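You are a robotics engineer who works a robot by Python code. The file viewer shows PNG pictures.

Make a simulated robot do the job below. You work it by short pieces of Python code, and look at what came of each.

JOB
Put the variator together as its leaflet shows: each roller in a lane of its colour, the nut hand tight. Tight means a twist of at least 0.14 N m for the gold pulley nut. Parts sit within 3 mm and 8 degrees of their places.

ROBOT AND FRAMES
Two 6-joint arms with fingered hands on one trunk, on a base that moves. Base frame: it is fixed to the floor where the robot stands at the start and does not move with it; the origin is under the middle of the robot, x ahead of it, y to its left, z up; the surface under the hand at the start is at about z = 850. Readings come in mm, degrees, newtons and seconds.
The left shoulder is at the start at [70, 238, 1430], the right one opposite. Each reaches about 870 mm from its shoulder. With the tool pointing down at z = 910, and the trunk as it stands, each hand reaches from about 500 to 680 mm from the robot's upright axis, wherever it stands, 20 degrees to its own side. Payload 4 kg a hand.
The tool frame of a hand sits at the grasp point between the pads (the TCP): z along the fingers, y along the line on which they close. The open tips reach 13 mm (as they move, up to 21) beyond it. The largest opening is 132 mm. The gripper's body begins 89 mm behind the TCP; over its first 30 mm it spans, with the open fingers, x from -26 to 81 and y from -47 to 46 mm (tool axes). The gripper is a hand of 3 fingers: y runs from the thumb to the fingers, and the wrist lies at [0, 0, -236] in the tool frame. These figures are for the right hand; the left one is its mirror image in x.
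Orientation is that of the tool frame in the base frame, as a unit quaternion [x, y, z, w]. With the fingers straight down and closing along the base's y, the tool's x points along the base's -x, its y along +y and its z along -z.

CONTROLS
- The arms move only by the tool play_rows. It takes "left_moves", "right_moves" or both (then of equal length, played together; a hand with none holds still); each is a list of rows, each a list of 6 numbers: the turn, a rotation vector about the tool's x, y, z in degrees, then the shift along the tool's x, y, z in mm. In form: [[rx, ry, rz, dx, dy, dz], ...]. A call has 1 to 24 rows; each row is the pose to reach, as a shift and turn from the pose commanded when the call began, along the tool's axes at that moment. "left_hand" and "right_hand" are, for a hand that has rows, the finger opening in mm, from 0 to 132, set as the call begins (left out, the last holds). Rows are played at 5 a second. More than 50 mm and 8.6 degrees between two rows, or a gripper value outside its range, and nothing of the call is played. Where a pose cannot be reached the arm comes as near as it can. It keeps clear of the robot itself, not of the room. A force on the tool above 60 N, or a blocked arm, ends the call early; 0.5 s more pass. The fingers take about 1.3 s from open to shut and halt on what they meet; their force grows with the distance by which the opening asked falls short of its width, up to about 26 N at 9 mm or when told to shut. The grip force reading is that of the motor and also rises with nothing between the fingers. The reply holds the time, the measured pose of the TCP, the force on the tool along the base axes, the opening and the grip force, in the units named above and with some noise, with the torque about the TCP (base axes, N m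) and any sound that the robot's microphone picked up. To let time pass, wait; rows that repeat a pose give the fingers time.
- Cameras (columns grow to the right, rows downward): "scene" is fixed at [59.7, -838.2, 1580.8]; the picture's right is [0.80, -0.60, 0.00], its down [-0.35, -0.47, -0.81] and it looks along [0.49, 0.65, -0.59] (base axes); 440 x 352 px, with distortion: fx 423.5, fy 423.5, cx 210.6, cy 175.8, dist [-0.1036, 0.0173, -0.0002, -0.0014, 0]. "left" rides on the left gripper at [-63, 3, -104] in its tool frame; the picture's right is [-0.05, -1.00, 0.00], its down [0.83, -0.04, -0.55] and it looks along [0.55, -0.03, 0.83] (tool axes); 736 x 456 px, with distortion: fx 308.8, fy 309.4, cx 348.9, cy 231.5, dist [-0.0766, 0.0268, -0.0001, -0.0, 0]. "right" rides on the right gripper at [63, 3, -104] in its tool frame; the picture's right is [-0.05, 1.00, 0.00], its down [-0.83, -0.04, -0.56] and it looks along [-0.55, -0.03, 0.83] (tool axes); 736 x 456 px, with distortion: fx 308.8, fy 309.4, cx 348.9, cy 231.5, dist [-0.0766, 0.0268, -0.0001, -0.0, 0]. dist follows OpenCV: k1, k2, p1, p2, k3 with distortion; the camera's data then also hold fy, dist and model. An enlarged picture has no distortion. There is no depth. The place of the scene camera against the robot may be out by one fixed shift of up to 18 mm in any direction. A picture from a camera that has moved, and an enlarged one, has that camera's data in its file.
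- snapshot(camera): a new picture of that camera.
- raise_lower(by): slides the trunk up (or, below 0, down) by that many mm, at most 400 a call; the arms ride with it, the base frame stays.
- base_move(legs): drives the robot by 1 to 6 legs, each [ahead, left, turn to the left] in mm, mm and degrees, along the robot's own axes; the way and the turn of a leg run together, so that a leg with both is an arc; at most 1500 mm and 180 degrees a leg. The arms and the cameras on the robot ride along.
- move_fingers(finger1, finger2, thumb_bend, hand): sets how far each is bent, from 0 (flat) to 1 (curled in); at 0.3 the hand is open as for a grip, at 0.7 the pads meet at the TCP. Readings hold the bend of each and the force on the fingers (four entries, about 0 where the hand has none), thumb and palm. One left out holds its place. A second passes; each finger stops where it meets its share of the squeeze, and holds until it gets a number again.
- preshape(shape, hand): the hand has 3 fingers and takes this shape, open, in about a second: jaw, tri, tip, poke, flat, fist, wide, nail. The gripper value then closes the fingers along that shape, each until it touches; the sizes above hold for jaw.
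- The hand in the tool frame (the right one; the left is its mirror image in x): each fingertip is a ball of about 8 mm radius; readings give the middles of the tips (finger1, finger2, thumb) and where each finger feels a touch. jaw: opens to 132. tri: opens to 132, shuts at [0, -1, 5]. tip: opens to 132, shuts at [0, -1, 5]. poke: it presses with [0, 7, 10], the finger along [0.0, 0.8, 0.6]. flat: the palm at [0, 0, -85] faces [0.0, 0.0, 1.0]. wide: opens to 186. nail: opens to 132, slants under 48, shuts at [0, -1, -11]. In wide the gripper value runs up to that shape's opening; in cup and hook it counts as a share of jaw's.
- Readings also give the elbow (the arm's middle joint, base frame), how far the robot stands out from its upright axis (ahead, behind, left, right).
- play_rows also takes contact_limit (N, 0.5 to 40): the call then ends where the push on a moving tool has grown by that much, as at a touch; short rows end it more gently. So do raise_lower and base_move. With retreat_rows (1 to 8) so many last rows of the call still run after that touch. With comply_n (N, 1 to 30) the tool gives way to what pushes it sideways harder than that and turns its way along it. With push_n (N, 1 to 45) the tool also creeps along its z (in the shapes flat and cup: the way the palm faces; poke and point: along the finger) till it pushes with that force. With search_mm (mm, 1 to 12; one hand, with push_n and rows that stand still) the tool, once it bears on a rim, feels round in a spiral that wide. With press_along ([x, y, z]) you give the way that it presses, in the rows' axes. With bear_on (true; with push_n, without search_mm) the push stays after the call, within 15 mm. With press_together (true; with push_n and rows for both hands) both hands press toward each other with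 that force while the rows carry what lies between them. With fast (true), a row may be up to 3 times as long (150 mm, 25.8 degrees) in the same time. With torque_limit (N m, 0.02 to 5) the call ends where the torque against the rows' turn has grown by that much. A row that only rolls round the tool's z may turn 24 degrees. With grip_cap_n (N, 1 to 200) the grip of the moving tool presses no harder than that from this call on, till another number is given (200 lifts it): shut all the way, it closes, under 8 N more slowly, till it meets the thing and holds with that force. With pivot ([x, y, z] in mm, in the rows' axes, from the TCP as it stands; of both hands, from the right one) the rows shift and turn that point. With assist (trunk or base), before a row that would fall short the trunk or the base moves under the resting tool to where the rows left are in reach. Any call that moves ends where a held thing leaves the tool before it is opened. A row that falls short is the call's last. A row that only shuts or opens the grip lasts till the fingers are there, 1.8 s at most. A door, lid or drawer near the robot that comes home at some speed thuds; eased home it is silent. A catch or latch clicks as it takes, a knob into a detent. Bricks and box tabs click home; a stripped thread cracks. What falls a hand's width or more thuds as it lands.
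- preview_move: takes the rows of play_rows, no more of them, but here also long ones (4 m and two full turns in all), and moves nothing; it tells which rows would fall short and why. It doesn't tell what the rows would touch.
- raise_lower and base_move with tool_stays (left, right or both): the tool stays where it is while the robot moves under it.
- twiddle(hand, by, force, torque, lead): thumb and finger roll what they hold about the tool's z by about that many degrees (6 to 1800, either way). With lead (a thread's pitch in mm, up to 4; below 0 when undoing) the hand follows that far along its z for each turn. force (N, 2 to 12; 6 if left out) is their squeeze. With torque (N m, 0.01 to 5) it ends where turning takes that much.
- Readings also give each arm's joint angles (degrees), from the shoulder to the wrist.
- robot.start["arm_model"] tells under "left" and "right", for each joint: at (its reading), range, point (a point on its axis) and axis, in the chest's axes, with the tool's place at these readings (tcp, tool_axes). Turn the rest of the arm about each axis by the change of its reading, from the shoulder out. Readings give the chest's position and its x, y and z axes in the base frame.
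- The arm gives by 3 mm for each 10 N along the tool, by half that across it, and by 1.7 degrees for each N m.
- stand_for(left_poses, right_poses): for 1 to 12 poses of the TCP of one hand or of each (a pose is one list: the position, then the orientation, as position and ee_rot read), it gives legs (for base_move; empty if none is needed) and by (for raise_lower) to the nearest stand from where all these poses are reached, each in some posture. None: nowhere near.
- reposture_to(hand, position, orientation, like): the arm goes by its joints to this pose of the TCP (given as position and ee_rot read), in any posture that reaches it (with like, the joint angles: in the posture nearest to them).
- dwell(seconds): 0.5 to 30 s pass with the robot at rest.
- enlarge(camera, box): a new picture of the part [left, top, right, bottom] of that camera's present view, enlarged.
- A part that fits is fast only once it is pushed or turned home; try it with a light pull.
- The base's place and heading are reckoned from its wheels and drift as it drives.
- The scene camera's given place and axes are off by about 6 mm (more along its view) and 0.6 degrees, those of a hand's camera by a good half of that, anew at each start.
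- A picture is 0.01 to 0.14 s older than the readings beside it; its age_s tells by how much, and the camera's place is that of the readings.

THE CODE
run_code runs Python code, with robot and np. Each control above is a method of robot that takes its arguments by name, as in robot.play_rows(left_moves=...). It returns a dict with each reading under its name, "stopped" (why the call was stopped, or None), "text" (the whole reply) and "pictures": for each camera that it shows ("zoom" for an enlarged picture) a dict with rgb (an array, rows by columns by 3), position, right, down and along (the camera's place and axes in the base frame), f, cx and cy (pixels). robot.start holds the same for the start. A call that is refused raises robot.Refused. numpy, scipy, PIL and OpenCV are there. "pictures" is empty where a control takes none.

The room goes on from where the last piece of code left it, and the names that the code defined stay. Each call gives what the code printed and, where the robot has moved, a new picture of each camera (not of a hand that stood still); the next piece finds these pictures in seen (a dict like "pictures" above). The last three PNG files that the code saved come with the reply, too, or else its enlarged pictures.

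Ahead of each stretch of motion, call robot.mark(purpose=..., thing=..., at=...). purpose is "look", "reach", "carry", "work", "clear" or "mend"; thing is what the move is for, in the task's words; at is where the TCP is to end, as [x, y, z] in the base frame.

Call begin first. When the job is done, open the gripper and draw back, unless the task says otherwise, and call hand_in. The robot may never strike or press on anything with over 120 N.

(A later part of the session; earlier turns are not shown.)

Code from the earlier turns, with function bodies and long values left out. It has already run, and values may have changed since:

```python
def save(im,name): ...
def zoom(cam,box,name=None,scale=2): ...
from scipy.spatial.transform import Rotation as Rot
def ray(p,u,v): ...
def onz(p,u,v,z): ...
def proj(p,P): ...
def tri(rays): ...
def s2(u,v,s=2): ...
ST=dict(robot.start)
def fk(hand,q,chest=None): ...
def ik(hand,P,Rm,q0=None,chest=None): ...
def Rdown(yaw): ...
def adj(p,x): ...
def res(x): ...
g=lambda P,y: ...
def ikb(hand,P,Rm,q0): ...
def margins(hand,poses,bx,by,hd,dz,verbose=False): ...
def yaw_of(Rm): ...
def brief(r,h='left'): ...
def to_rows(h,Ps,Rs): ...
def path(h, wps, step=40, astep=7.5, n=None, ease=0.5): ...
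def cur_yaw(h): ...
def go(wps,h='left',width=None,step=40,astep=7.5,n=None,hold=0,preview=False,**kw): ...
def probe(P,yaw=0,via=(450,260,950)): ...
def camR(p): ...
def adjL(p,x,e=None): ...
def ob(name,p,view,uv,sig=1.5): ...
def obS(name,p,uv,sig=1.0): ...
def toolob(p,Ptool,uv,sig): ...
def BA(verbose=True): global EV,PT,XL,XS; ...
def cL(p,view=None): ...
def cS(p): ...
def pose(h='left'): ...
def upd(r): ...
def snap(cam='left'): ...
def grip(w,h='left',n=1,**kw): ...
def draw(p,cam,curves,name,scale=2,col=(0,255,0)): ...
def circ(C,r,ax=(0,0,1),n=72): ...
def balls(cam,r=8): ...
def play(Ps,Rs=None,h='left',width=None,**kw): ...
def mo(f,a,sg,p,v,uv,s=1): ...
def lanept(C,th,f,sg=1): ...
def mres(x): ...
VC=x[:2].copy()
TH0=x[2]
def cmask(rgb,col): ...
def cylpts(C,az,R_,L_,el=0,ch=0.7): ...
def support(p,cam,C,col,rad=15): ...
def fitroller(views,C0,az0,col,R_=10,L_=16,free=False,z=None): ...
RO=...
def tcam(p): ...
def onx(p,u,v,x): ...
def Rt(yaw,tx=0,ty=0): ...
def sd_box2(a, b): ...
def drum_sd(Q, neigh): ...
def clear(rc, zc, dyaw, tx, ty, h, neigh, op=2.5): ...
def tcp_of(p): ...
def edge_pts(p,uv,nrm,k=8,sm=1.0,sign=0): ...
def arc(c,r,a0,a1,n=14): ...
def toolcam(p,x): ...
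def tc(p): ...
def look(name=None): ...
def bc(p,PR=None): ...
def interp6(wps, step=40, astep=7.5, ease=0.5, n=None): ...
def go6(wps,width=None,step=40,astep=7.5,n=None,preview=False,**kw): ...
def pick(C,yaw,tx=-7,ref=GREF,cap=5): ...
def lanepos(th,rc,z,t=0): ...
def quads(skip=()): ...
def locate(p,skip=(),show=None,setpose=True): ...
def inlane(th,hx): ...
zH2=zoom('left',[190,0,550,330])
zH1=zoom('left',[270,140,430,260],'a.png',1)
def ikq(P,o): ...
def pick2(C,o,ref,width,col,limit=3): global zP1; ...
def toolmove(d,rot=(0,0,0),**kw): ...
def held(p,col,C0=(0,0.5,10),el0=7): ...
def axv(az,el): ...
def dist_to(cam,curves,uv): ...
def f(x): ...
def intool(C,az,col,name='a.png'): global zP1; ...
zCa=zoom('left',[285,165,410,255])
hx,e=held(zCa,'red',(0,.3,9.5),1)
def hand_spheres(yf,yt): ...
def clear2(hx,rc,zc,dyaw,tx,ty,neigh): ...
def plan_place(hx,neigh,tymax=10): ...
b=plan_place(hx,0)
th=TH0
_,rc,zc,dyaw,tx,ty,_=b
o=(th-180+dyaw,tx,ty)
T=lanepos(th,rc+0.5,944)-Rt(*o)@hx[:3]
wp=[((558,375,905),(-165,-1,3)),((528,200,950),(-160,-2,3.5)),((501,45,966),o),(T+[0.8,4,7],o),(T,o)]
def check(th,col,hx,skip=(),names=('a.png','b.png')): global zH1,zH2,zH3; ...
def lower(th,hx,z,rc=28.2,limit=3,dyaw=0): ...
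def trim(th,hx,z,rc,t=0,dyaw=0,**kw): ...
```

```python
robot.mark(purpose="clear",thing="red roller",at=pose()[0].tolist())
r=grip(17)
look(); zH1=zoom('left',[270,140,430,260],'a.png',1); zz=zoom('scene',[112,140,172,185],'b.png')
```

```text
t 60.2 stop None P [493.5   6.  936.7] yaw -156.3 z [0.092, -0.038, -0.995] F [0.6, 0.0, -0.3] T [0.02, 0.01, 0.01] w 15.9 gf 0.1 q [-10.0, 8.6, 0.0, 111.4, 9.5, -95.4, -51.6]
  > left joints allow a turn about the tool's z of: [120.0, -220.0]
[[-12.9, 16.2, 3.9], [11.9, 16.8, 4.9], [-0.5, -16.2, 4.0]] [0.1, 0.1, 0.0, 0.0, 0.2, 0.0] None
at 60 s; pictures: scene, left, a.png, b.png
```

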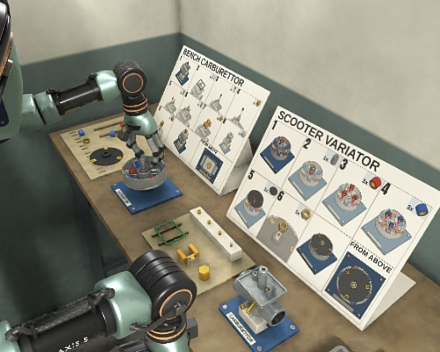

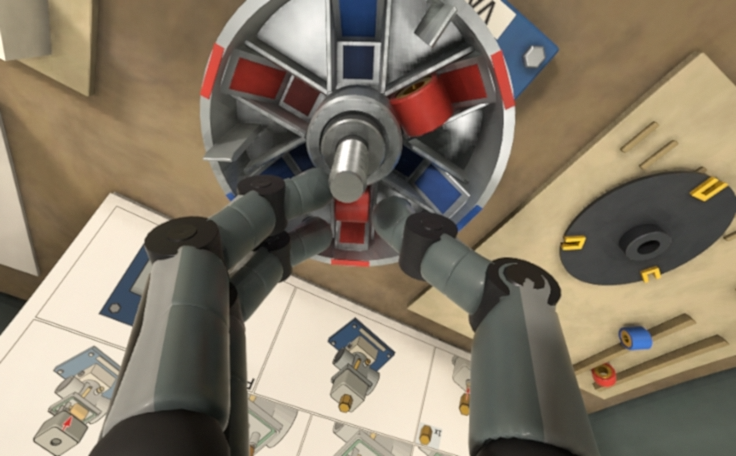

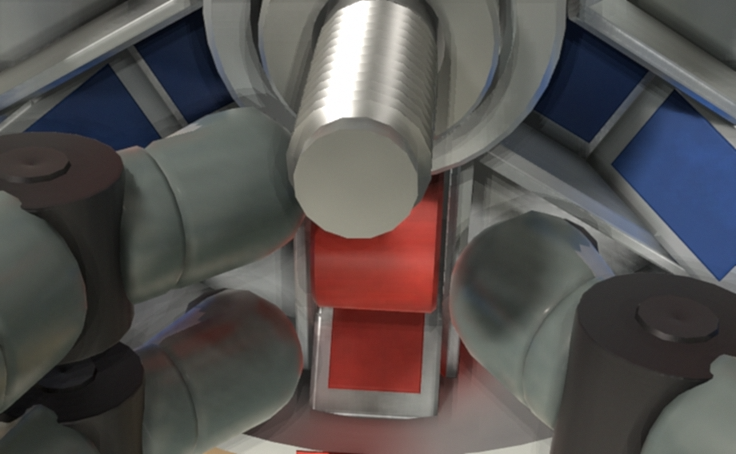

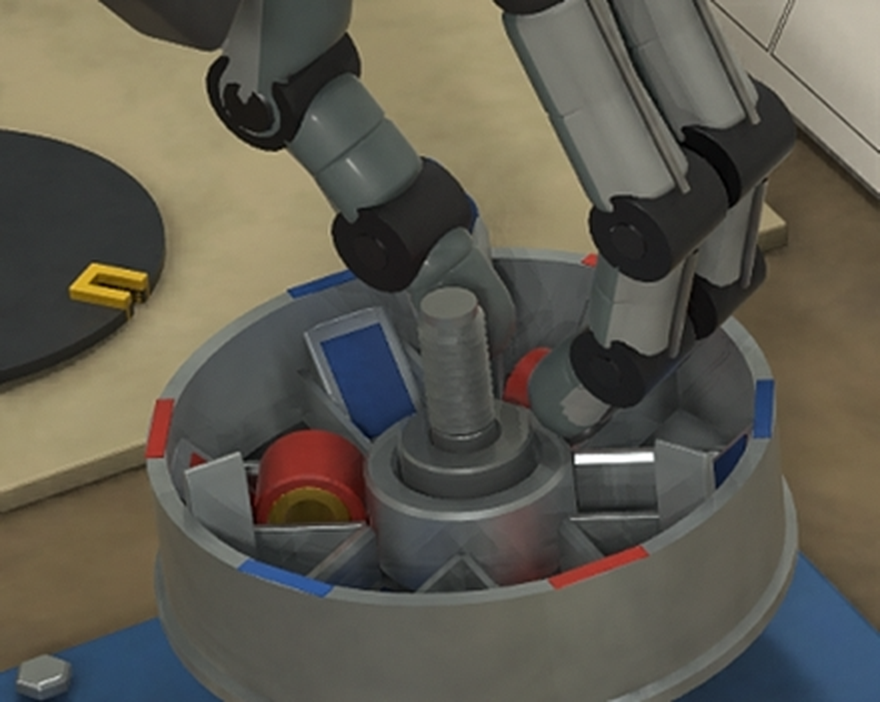

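```python
hxn=np.array([0.5,0.3,9.3,90,6.5]); b=plan_place(hxn,0); print(b)
th=TH0+240; _,rc,zc,dyaw,tx,ty,_=b
for dy in (0,2,4):
  for z in (zc,944,955):
    o=(th-540+dy,tx,ty); print(dy,z,ikq(lanepos(th,rc,z)-Rt(*o)@hxn[:3],o)[:2])
C,az=RO['red2']; o=(az-270,-6,9); print(ikq(np.array(C)+[0,0,9],o))
b2=plan_place(hxn,1); print(b2)
th2=TH0+60
for dy in (0,2):
    o=(th2-360+dy,8,-4); print('blue',ikq(lanepos(th2,28,935),o)[:2]); o=(th2-360+dy,-8,-4); print('blue',ikq(lanepos(th2,28,935),o)[:2])
```

```text
(np.float64(924.375), 27.6, np.float64(924.0), np.float64(1.5), np.float64(-8.5), np.float64(0.0), {'hub': 0.5, 'sleeve': 0.9, 'shaft': 6.1, 'rim': 2.6, 'rib': 0.5, 'wall': 4.2, 'rollhub': 0.5})
0 924.0 (array([  -2. ,   -1.6,    0. ,  102.8,   -0.5, -109.4, -172.9]), np.float64(0.0))
0 944 (array([  -1.5,   -1.7,    0. ,  106. ,   -0.7, -113. , -173. ]), np.float64(0.0))
0 955 (array([  -1.2,   -1.8,    0. ,  107.6,   -0.7, -115. , -173. ]), np.float64(0.0))
2 924.0 (array([  -2. ,   -1.4,    0. ,  102.9,    0. , -109.3, -170.8]), np.float64(0.0))
2 944 (array([  -1.5,   -1.5,    0. ,  106. ,   -0.1, -113. , -170.8]), np.float64(0.0))
2 955 (array([  -1.2,   -1.5,    0. ,  107.7,   -0.1, -114.9, -170.8]), np.float64(0.0))
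4 924.0 (array([  -2. ,   -1.1,    0. ,  102.9,    0.6, -109.3, -168.7]), np.float64(0.0))
4 944 (array([  -1.6,   -1.2,    0. ,  106.1,    0.6, -112.9, -168.6]), np.float64(0.0))
4 955 (array([  -1.2,   -1.2,    0. ,  107.7,    0.5, -114.9, -168.6]), np.float64(0.0))
(array([  18.9,   43.6,    0. ,   34. ,   56.6,  -68.2, -152.8]), np.float64(0.0), array([ 322.7,  233. , 1248.1]), array([ 565.2,  380.3, 1107.1]))
(np.float64(928.32), 28.2, np.float64(928.0), np.float64(0.0), np.float64(-8.5), np.float64(4.0), {'hub': 3.2, 'sleeve': 2.5, 'shaft': 6.0, 'rim': 3.7, 'rib': 0.4, 'wall': 7.5, 'nb': 0.5, 'rollhub': 2.5})
blue (array([ -15.2,    5.9,    0. ,  115.5,    0.5,  -92.9, -170.6]), np.float64(0.0))
blue (array([  -3.5,    6.3,    0. ,  104.4,    3.6, -109.4, -172.3]), np.float64(0.0))
blue (array([ -15.1,    5.6,    0. ,  115.4,    0. ,  -93.2, -168.8]), np.float64(0.0))
blue (array([  -3.4,    6.6,    0. ,  104.3,    4.2, -109.5, -170.2]), np.float64(0.0))
at 60 s; pictures: none, as the robot has not moved
```

```python
look(); P,Rm=pose(); C,az=RO['red2']; C=np.array(C)+[-0.8,-2.5,0]; o=(az-270,-6,9); T=C-Rt(*o)@[0,1,9.2]+[0,0,22]
y0=cur_yaw('left')
wp=[(P+[0.5,0.5,14],(y0,-4,4)),((499,20,968),(y0-3,-4,4)),((540,190,950),(-187,-5,6)),((577,318,915),(o[0]+2,-6,8.5)),(T,o)]
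robot.mark(purpose="reach",thing="red roller",at=(C+[0,0,9]).tolist())
if go6(wp,preview=True,step=38):
    r=go6(wp,step=38)
    LC=look(); zEa=zoom('left',[260,120,450,260],'a.png',1); zEd=zoom('scene',[112,140,172,185],'c.png')
    x,e=fitroller([(zEa,bc(zEa))],C,az,'red',9.85,15,z=866); print(x,e,pose()[0])
```

```text
12 every row is in reach
t 63.2 stop None P [585.3 339.7 896.5] yaw 147.7 z [0.078, -0.176, -0.981] F [1.0, 0.2, -0.8] T [-0.02, -0.03, 0.0] w 17.4 gf 0.1 q [13.2, 46.5, 0.0, 44.2, 59.9, -71.1, -147.7]
  > left joints allow a turn about the tool's z of: [20.0, -320.0]
[582.6 336.7  58.4 866.    9.8  15. ] 0.09110612345984032 [585.4 339.4 896.1]
at 63 s; pictures: scene, left, a.png, c.png
```

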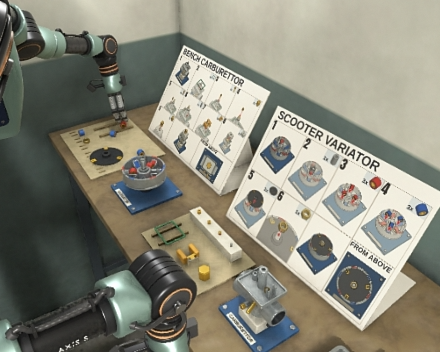

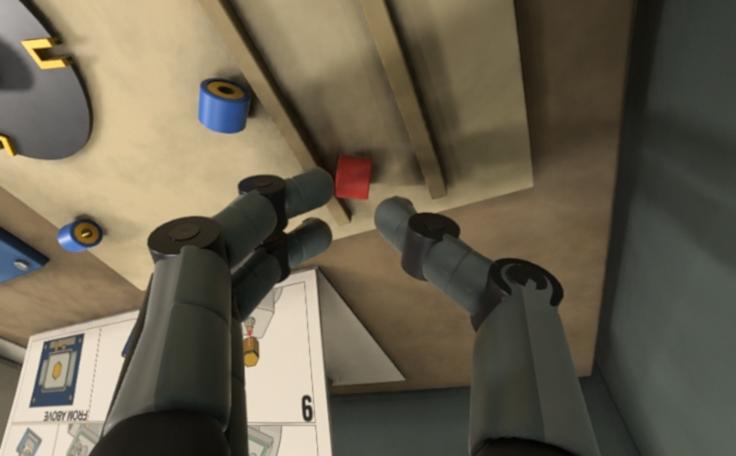

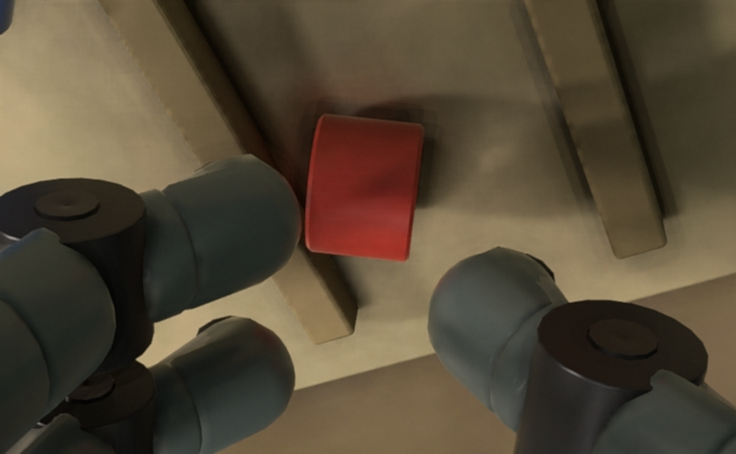

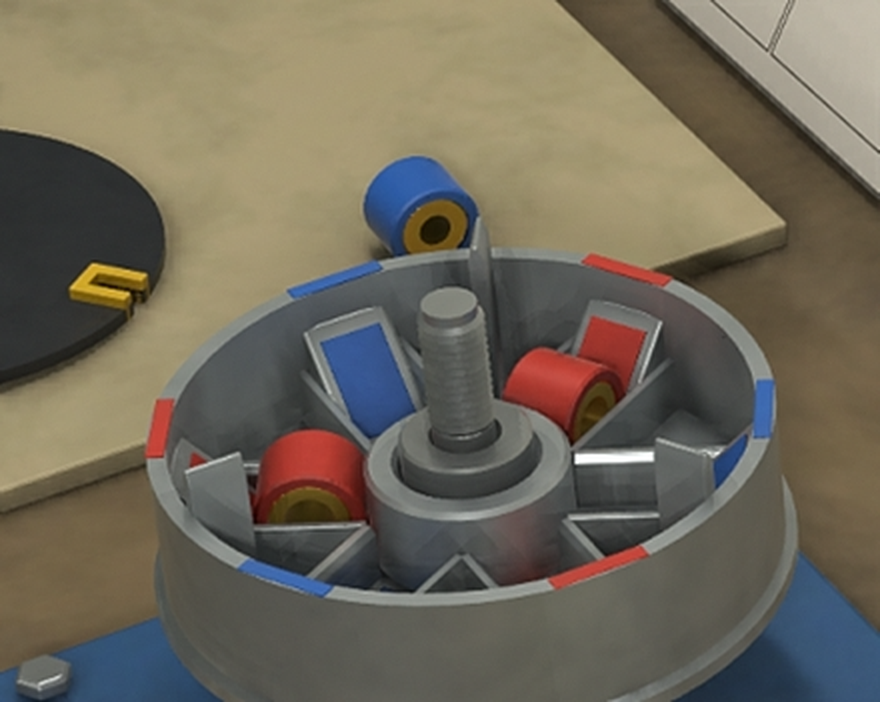

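```python
c=bc(zEa); A_=[onz(c,u,v,863.7) for u,v in [(98,2),(153,2),(317,343),(352,336)]]; print(A_)
def rail_sd(Q,A_):
    m0=(A_[0]+A_[1])/2;m1=(A_[2]+A_[3])/2; d=(m1-m0)[:2];d/=np.linalg.norm(d); n=np.array([-d[1],d[0]])
    return sd_box2(np.abs((Q[:,:2]-m0[:2])@n)-4,Q[:,2]-863.7)
def railclear(C,o,ref,w,A_):
    Rm=Rt(*o); out=[]
    for yf,yt,rf in ((8+w/2,9+w/2,ref),(13.3+ref[1]-.5,13.2-ref[1]+.5,ref)):
        S_=hand_spheres(yf,yt); S_[S_[:,3]<2,2]=12.5; Q=(S_[:,:3]-rf)@Rm.T+C; d=rail_sd(Q,A_)-S_[:,3]; out.append([round(float(d[i:i+11].min()),1) for i in (0,11,22)])
    hf=(Rm@(np.array([0,13.3,5.2])-[0,.5,ref[2]]))[2]; ht=(Rm@(np.array([0,-13.2,4])-[0,.5,ref[2]]))[2]
    return out,round(hf,1),round(ht,1)
C=np.array([x[0],x[1],866])
for tx,ty,rz in [(-6,9,9.2),(-8,4,9.5),(-9,0,9.8),(-8,6,9.4),(-9,3,9.5)]:
    print(tx,ty,rz,railclear(C,(x[2]-270,tx,ty),np.array([0,1.5,rz]),23,A_),ikq(C+[0,0,9],(x[2]-270,tx,ty))[::3])
```

```text
[array([542.5, 317.2, 863.7]), array([545.9, 324.1, 863.7]), array([607.7, 313.5, 863.7]), array([608.8, 319.9, 863.7])]
-6 9 9.2 ([[-1.4, 1.2, 26.4], [2.9, 0.6, 19.4]], np.float64(5.3), np.float64(3.7)) (array([  16.9,   43.7,    0. ,   37. ,   57.2,  -68.4, -150.8]), array([ 563.9,  376.8, 1107.1]))
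-8 4 9.5 ([[0.3, 1.5, 26.2], [3.2, 0.7, 19.3]], np.float64(6.0), np.float64(3.5)) (array([  26.8,   41.5,    0. ,   25.8,   48.1,  -71.4, -153.6]), array([ 585.7,  373.3, 1108.4]))
-9 0 9.8 ([[1.5, 1.5, 26.1], [3.8, 0.7, 19.2]], np.float64(6.5), np.float64(3.6)) (array([  38.1,   39.6,    0. ,   10.8,   38.7,  -69.4, -157.5]), array([ 600.2,  366.8, 1109.4]))
-8 6 9.4 ([[-0.1, 1.7, 26.3], [3.1, 0.9, 19.3]], np.float64(5.9), np.float64(3.4)) (array([  24.3,   42.2,    0. ,   28.2,   51.6,  -70.8, -153.7]), array([ 578.7,  377.5, 1107.7]))
-9 3 9.5 ([[0.8, 1.7, 26.2], [3.4, 0.9, 19.2]], np.float64(6.2), np.float64(3.3)) (array([  33. ,   40.7,    0. ,   17. ,   44.7,  -70.4, -157.1]), array([ 591.4,  374.6, 1108.1]))
at 63 s; pictures: none, as the robot has not moved
```

```python
def pick3(C,o,ref,width,col,limit=3):
    T=np.array(C)-Rt(*o)@np.array(ref); P=pose()[0]
    r=go6([(np.r_[T[:2],T[2]+(P[2]-T[2])*.65],o),(T,o)],step=7,astep=4,width=width,contact_limit=limit)
    return r,intool(C,o[0]+90,col)
def close(col,el,z=9.4):
    global zCa
    r=grip(0,grip_cap_n=5); look(); zCa=zoom('left',[285,165,410,255]); hx,e=held(zCa,col,(0.4,.5,z),el); print('held',hx,round(e,2)); draw(zCa,tc(zCa),cylpts(hx[:3],hx[3],9.85,15,hx[4]),'b.png',1); return hx
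o=(x[2]-270,-8,5)
r,inT=pick3(C,o,[0,1.5,9.4],24,'red')
if abs(inT[0])<1.6 and abs(inT[1]-1)<2.5 and 8.3<inT[2]<10.3: hx=close('red',8)
```

```text
t 65.0 stop None P [583.7 342.  875.3] yaw 148.5 z [0.002, -0.162, -0.987] F [0.4, -0.5, -0.5] T [-0.01, 0.0, -0.02] w 24.3 gf 0.2 q [23.9, 42.5, 0.0, 29.2, 50.9, -71.4, -152.9]
  > left joints allow a turn about the tool's z of: [20.0, -320.0]
[ 583.3  338.5 -122.   866.     9.8   15. ] 0.04 in tool [0.7 1.4 9.5] None
t 66.1 stop None P [581.4 340.  875.8] yaw 148.5 z [0.002, -0.162, -0.987] F [-0.5, -0.6, 0.8] T [-0.01, -0.01, 0.02] w 9.4 gf 5.2 q [23.0, 42.7, 0.0, 30.5, 51.3, -71.7, -152.3]
  > left joints allow a turn about the tool's z of: [20.0, -320.0]
[[-12.2, 11.9, 5.1], [12.2, 13.0, 4.5], [0.3, -14.2, 4.5]] [1.8, 3.0, 0.0, 0.0, 4.1, 0.0] [[-7.3, 7.8, 7.1], [9.2, 7.8, 7.7], [0.0, -6.7, 4.8]]
held [ 0.5  0.3  9.  87.8  8.4] 0.1
at 66 s; pictures: scene, left, a.png, b.png
```

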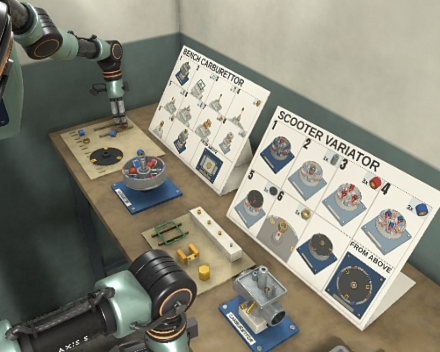

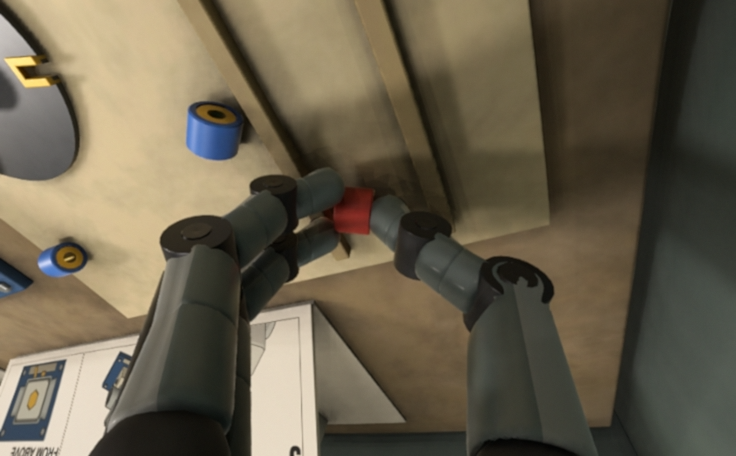

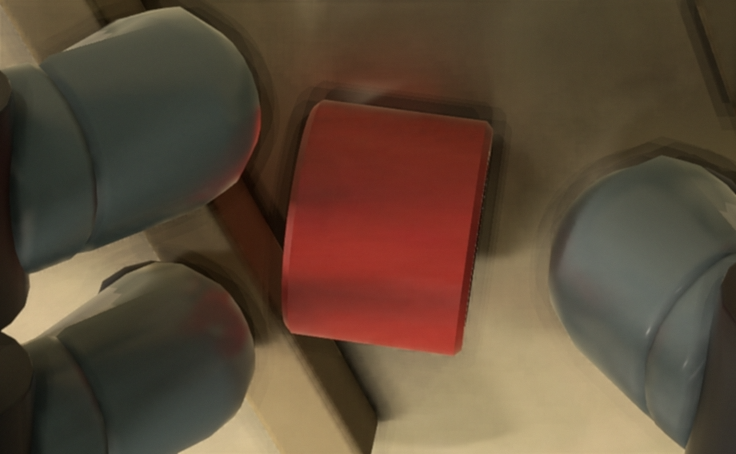

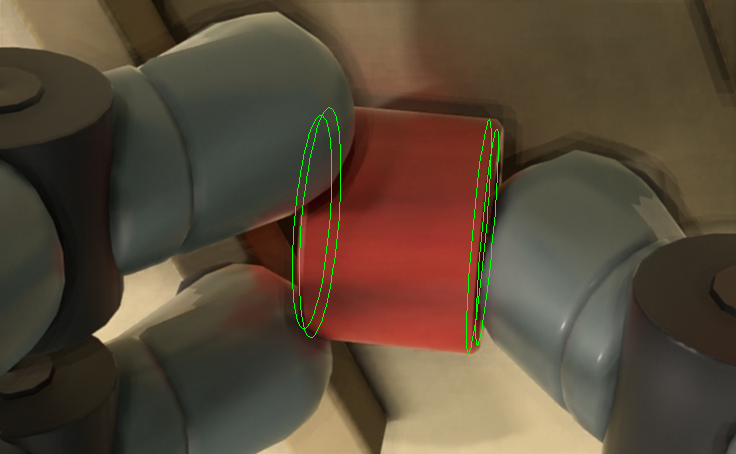

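```python
th=TH0+240
robot.mark(purpose="carry",thing="red roller",at=(lanepos(th,28,935)).tolist())
P,Rm=pose(); r=play([P+[0,0,4],P+[0,0,11]]); print(ST['left_finger forces'],ST.get('left_touch'))
look(); zCa=zoom('left',[285,165,410,255]); hx,e=held(zCa,'red',(0.5,.3,9.3),8); print(hx,e); draw(zCa,tc(zCa),cylpts(hx[:3],hx[3],9.85,15,hx[4]),'a.png',1)
b=plan_place(hx,0); print(b)
for dy,tx,ty in [(0.5,-8,0),(0.5,-8,3),(1,-8,3),(0.5,-8,6),(1,-9,0)]:
    o=(th-540+dy,tx,ty); print(dy,tx,ty,ikq(lanepos(th,28,925)-Rt(*o)@hx[:3],o)[0],{k:round(float(v),1) for k,v in clear2(hx,27.8,925,dy,tx,ty,0).items()})
```

```text
t 67.0 stop None P [582.3 340.6 885.9] yaw 148.3 z [0.004, -0.163, -0.987] F [0.9, -0.4, 0.0] T [0.04, -0.03, -0.02] w 8.6 gf 5.0 q [20.6, 43.8, 0.0, 35.2, 52.6, -73.5, -149.9]
  > left joints allow a turn about the tool's z of: [20.0, -320.0]
[2.1, 2.5, 0.1, 0.0, 4.8, 0.0] [[-6.7, 6.7, 6.9], [8.2, 8.2, 6.8], [-0.7, -6.9, 5.1]]
[ 0.8  0.2  9.3 87.8  8.3] 0.10009762640609697
(np.float64(924.75), 27.6, np.float64(924.0), np.float64(0.8317241491267282), np.float64(-10.301479348275205), np.float64(0.0), {'hub': 0.8, 'sleeve': 0.6, 'shaft': 5.6, 'rim': 3.2, 'rib': 0.6, 'wall': 3.7, 'rollhub': 0.5})
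0.5 -8 0 [  -2.4   -1.9    0.   103.6   -0.8 -109.2 -172.5] {'hub': 1.3, 'sleeve': 1.0, 'shaft': 5.9, 'rim': 3.0, 'rib': 0.5, 'wall': 5.2, 'rollhub': 0.9}
0.5 -8 3 [  -2.7    0.8    0.   103.9    5.1 -108.7 -170.9] {'hub': 0.6, 'sleeve': 0.6, 'shaft': 5.8, 'rim': 3.3, 'rib': 1.1, 'wall': 5.1, 'rollhub': 0.9}
1 -8 3 [  -2.7    0.8    0.   103.9    5.2 -108.6 -170.3] {'hub': 0.7, 'sleeve': 0.8, 'shaft': 5.9, 'rim': 3.2, 'rib': 1.3, 'wall': 5.1, 'rollhub': 0.9}
0.5 -8 6 [  -3.1    3.4    0.   104.    11.  -107.8 -169.2] {'hub': -0.0, 'sleeve': 0.3, 'shaft': 5.7, 'rim': 3.6, 'rib': 1.8, 'wall': 5.1, 'rollhub': 0.9}
1 -9 0 [  -1.7   -1.7    0.   102.7   -0.4 -110.  -171.9] {'hub': 1.5, 'sleeve': 1.2, 'shaft': 5.9, 'rim': 3.0, 'rib': 0.6, 'wall': 5.0, 'rollhub': 0.9}
at 67 s; pictures: scene, left, a.png
```

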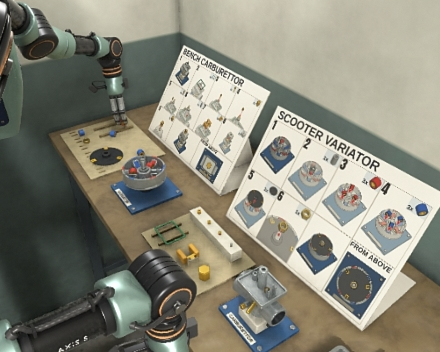

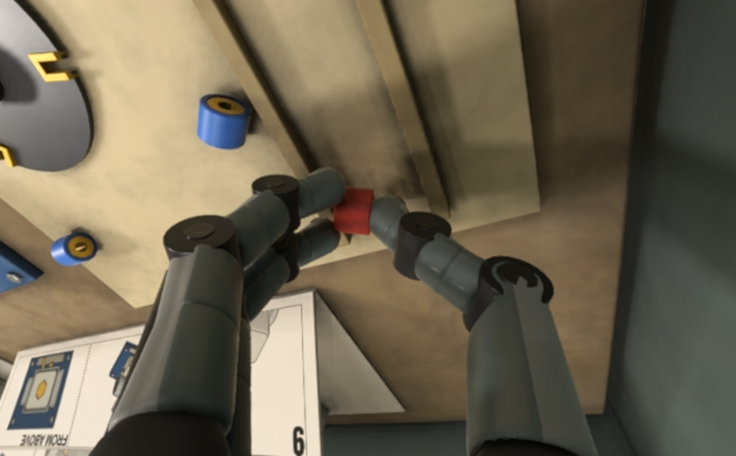

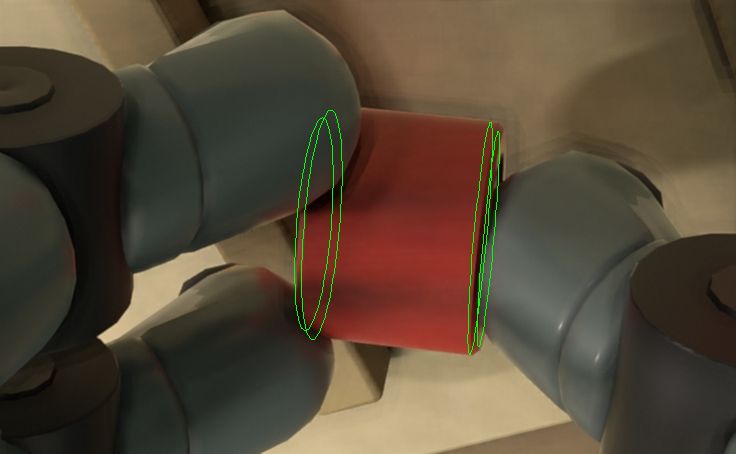

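```python
o=(th-540+0.7,-8,3); P,Rm=pose(); T=lanepos(th,28.3,944)-Rt(*o)@hx[:3]
wp=[((574,315,908),(-214,-7,5)),((535,150,952),(-243,-5,4)),((510,5,974),(-268,-4,3)),((480,-36,967),(-272.5,-5.5,3)),(T,o)]
if go6(wp,preview=True,step=34):
    r=go6(wp,step=34); check(th,'red',hx)
```

```text
14 every row is in reach
t 70.3 stop None P [469.3 -33.5 952.5] yaw 86.7 z [-0.145, -0.044, -0.988] F [-0.5, 0.9, 0.3] T [-0.01, -0.02, 0.02] w 8.6 gf 4.8 q [-2.5, 0.7, 0.0, 107.1, 5.2, -112.3, -170.2]
  > left joints allow a turn about the tool's z of: [0.0, -340.0]
locate n 173 med mm 0.124 corr [-0.14, -0.5, -1.7, -0.19, -0.15, 0.04]
held now [ 1.   0.1 10.  90.   7.5] 0.12 [[-7.4, 7.6, 6.2], [7.9, 8.1, 7.5], [0.3, -7.2, 5.4]]
roller r 28.4 t 0.0 z 941.8 daz 3.4 el -0.2
at 70 s; pictures: scene, left, b.png, a.png
```

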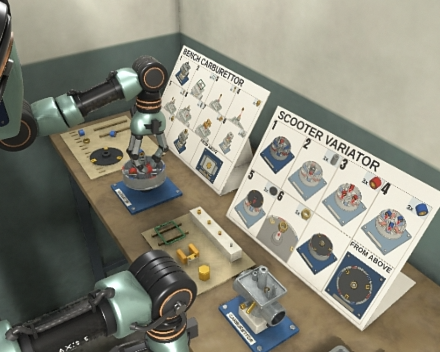

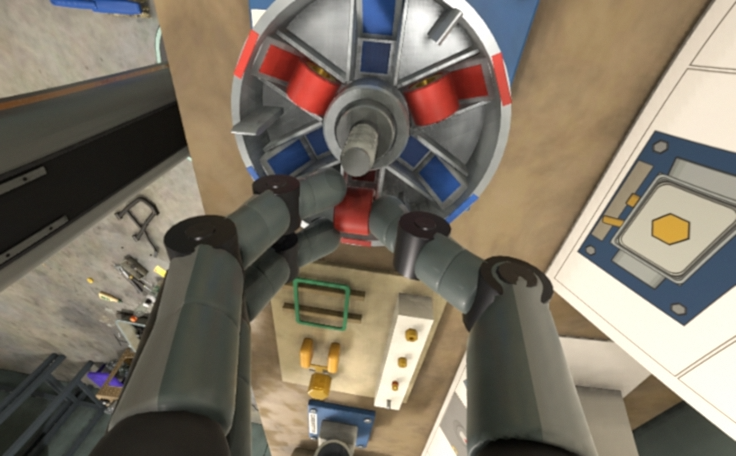

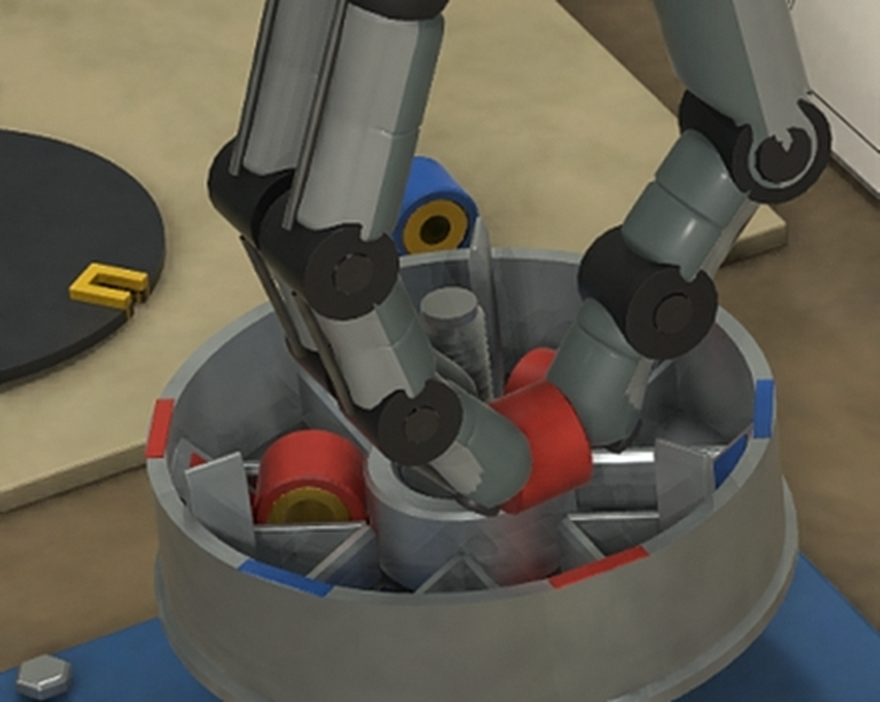

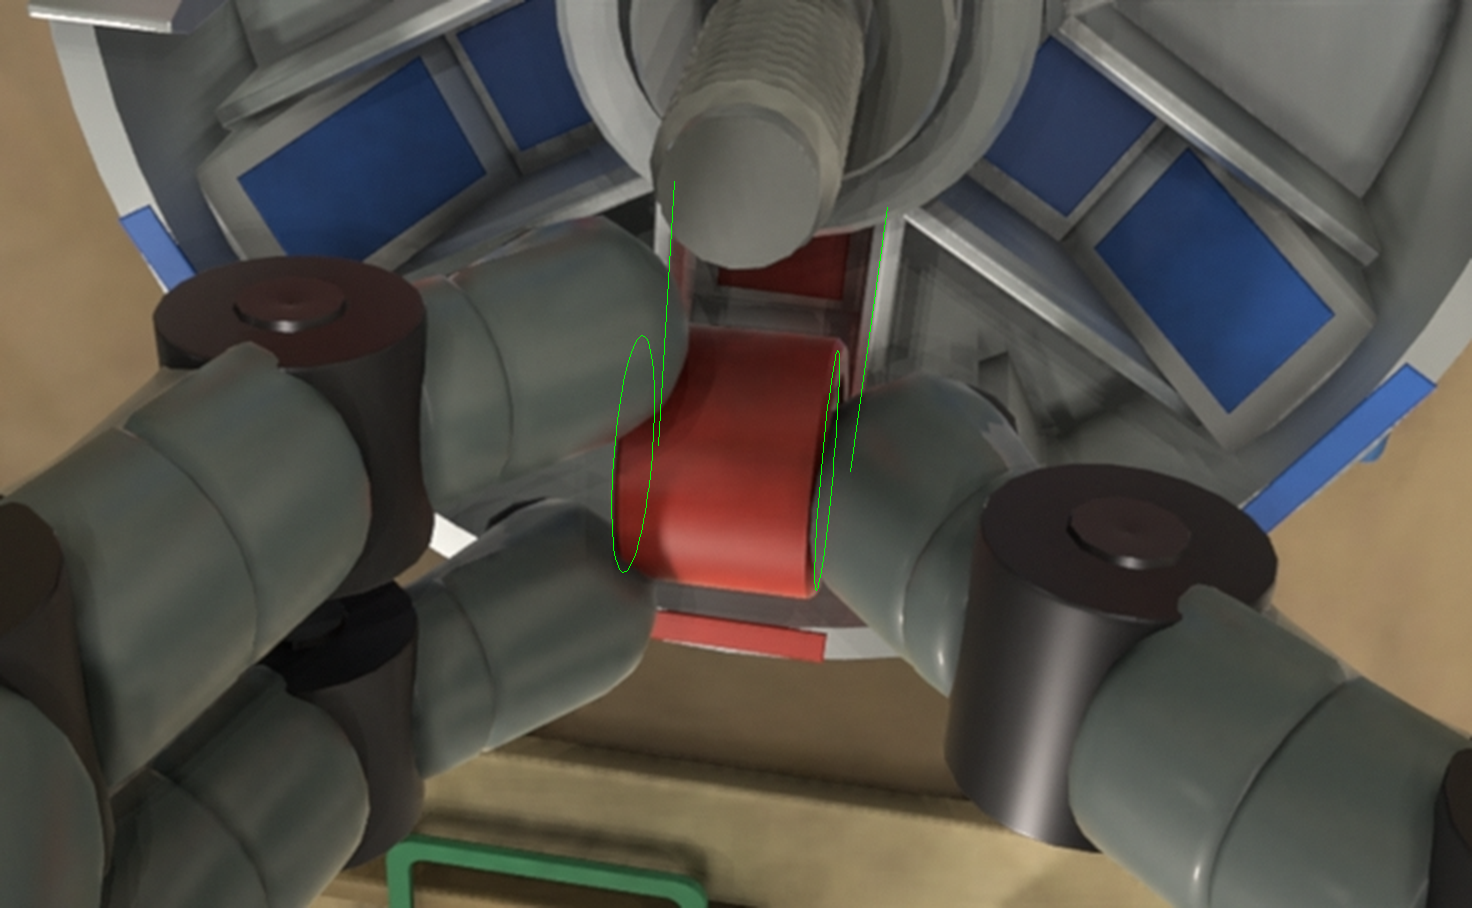

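```python
def lane_of(th,hx):
    P,Rm=pose(); C=P+Rm@hx[:3]; a=np.radians(th); d=C[:2]-VC; return d@[np.cos(a),np.sin(a)],d@[-np.sin(a),np.cos(a)],C[2]
def release(col):
    robot.mark(purpose="clear",thing=col+" roller",at=pose()[0].tolist())
    r=grip(16.5); look(); zoom('left',[270,140,430,260],'a.png',1); zoom('scene',[112,140,172,185],'b.png')
hx=np.array([0.9,0.15,9.5,88.7,8])
r=lower(th,hx,924.5,28.0)
check(th,'red',hx,names=('c.png','b.png'))
rr,tt,zz_=lane_of(th,hx)
if abs(tt)<0.8 and zz_<927.5 and 26.8<rr<30: release('red')
```

```text
t 72.1 stop None P [469.7 -33.3 935.2] yaw 86.7 z [-0.145, -0.044, -0.988] F [0.4, -1.1, 2.5] T [0.02, 0.0, 0.04] w 8.7 gf 5.1 q [-2.7, 0.9, 0.0, 104.5, 5.3, -109.4, -170.4]
  > left joints allow a turn about the tool's z of: [0.0, -340.0]
locate n 164 med mm 0.143 corr [0.11, -0.63, -0.19, -0.32, -0.4, 0.05]
held now [ 1.   0.2  9.7 89.4  6.4] 0.34 [[-10.8, 9.4, 11.2], [8.0, 8.6, 7.6], [-0.4, -7.2, 4.4]]
roller r 28.4 t 0.8 z 926.1 daz 2.7 el -0.2
at 72 s; pictures: scene, left, b.png, c.png
```

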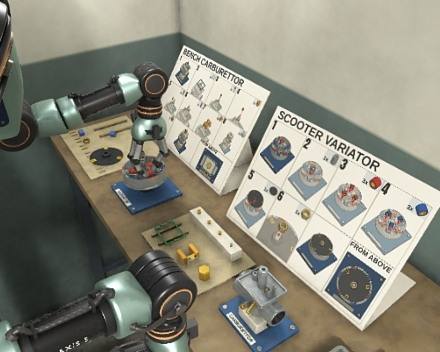

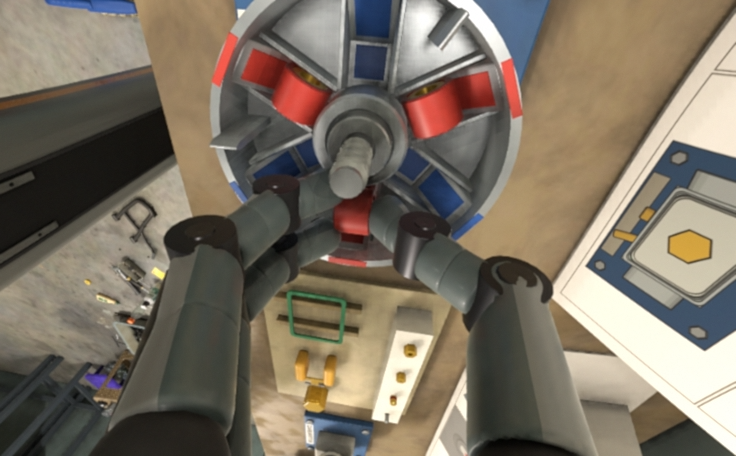

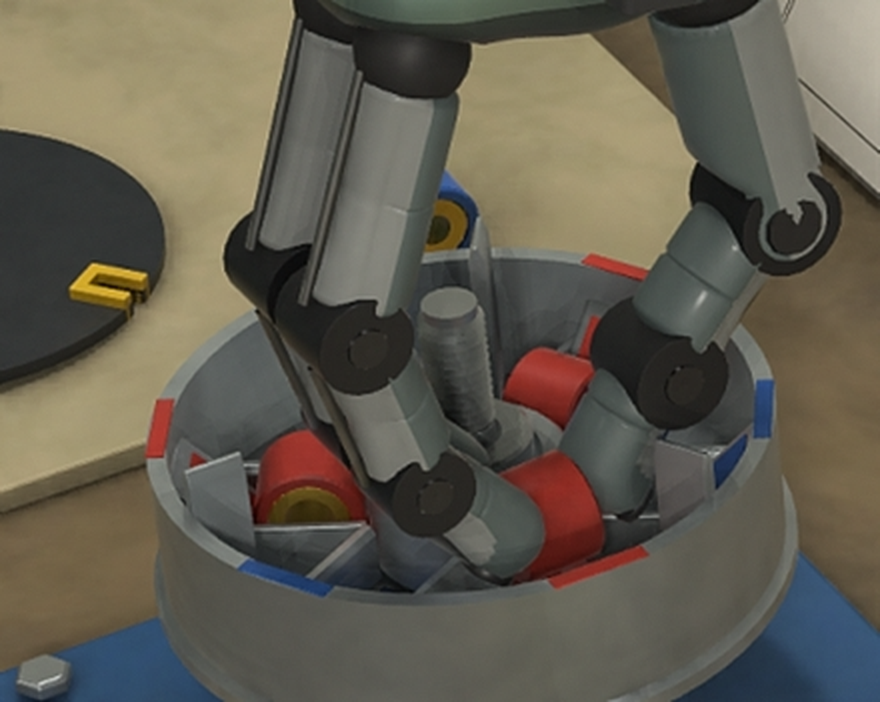

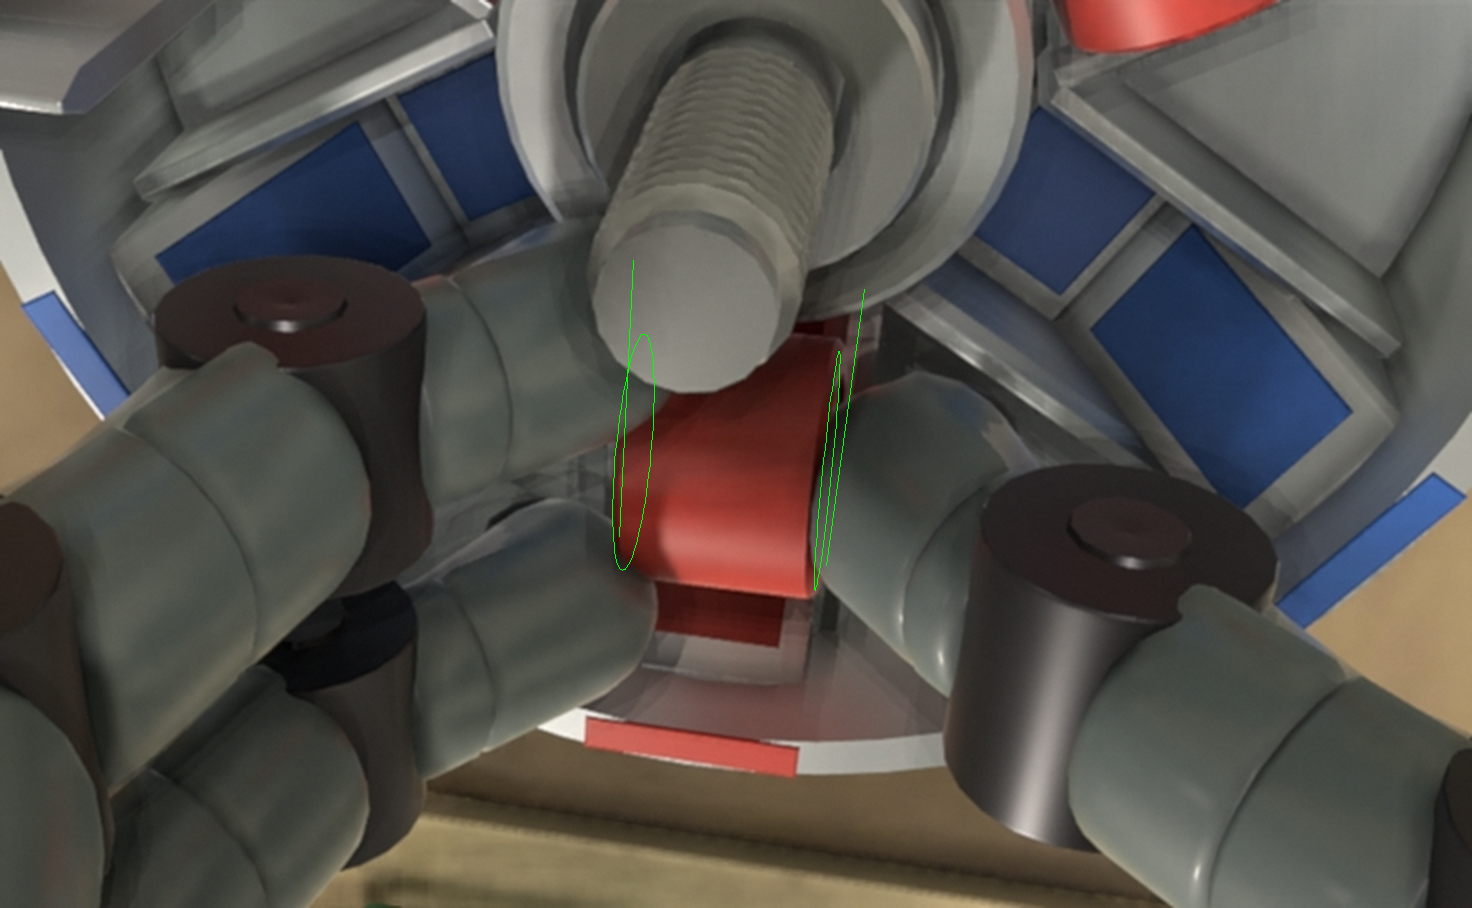

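```python
P,Rm=pose(); a=np.radians(th); r=play([P+0.7*np.array([np.sin(a),-np.cos(a),0])+[0,0,1.0]])
check(th,'red',hx,names=('c.png','b.png'))
rr,tt,zz_=lane_of(th,hx)
if abs(tt)<0.8 and zz_<927.8 and 26.8<rr<30: release('red')
```

```text
t 72.5 stop None P [469.5 -33.2 935.5] yaw 86.7 z [-0.146, -0.043, -0.988] F [0.0, 0.1, -0.1] T [0.01, 0.0, 0.01] w 8.6 gf 4.2 q [-2.7, 0.9, 0.0, 104.5, 5.2, -109.5, -170.4]
  > left joints allow a turn about the tool's z of: [0.0, -340.0]
locate n 165 med mm 0.153 corr [0.17, -0.45, 0.3, -0.44, -0.04, -0.01]
held now [ 1.   0.2  9.7 89.5  6.3] 0.35 [[-7.4, 7.2, 7.2], [8.1, 8.0, 6.7], [0.1, -7.3, 4.8]]
roller r 28.1 t 0.6 z 927.0 daz 2.6 el 0.2
t 73.4 stop None P [469.4 -33.1 935.5] yaw 86.7 z [-0.145, -0.044, -0.988] F [0.4, 0.1, 0.3] T [0.01, 0.02, 0.03] w 14.5 gf 0.1 q [-2.7, 0.9, 0.0, 104.5, 5.3, -109.5, -170.4]
  > left joints allow a turn about the tool's z of: [0.0, -340.0]
[[-12.3, 16.4, 6.0], [11.9, 16.1, 6.5], [-0.2, -17.6, 3.8]] [0.0, 0.0, 0.0, 0.0, 0.0, 0.0] None
at 73 s; pictures: scene, left, c.png, a.png, b.png
```

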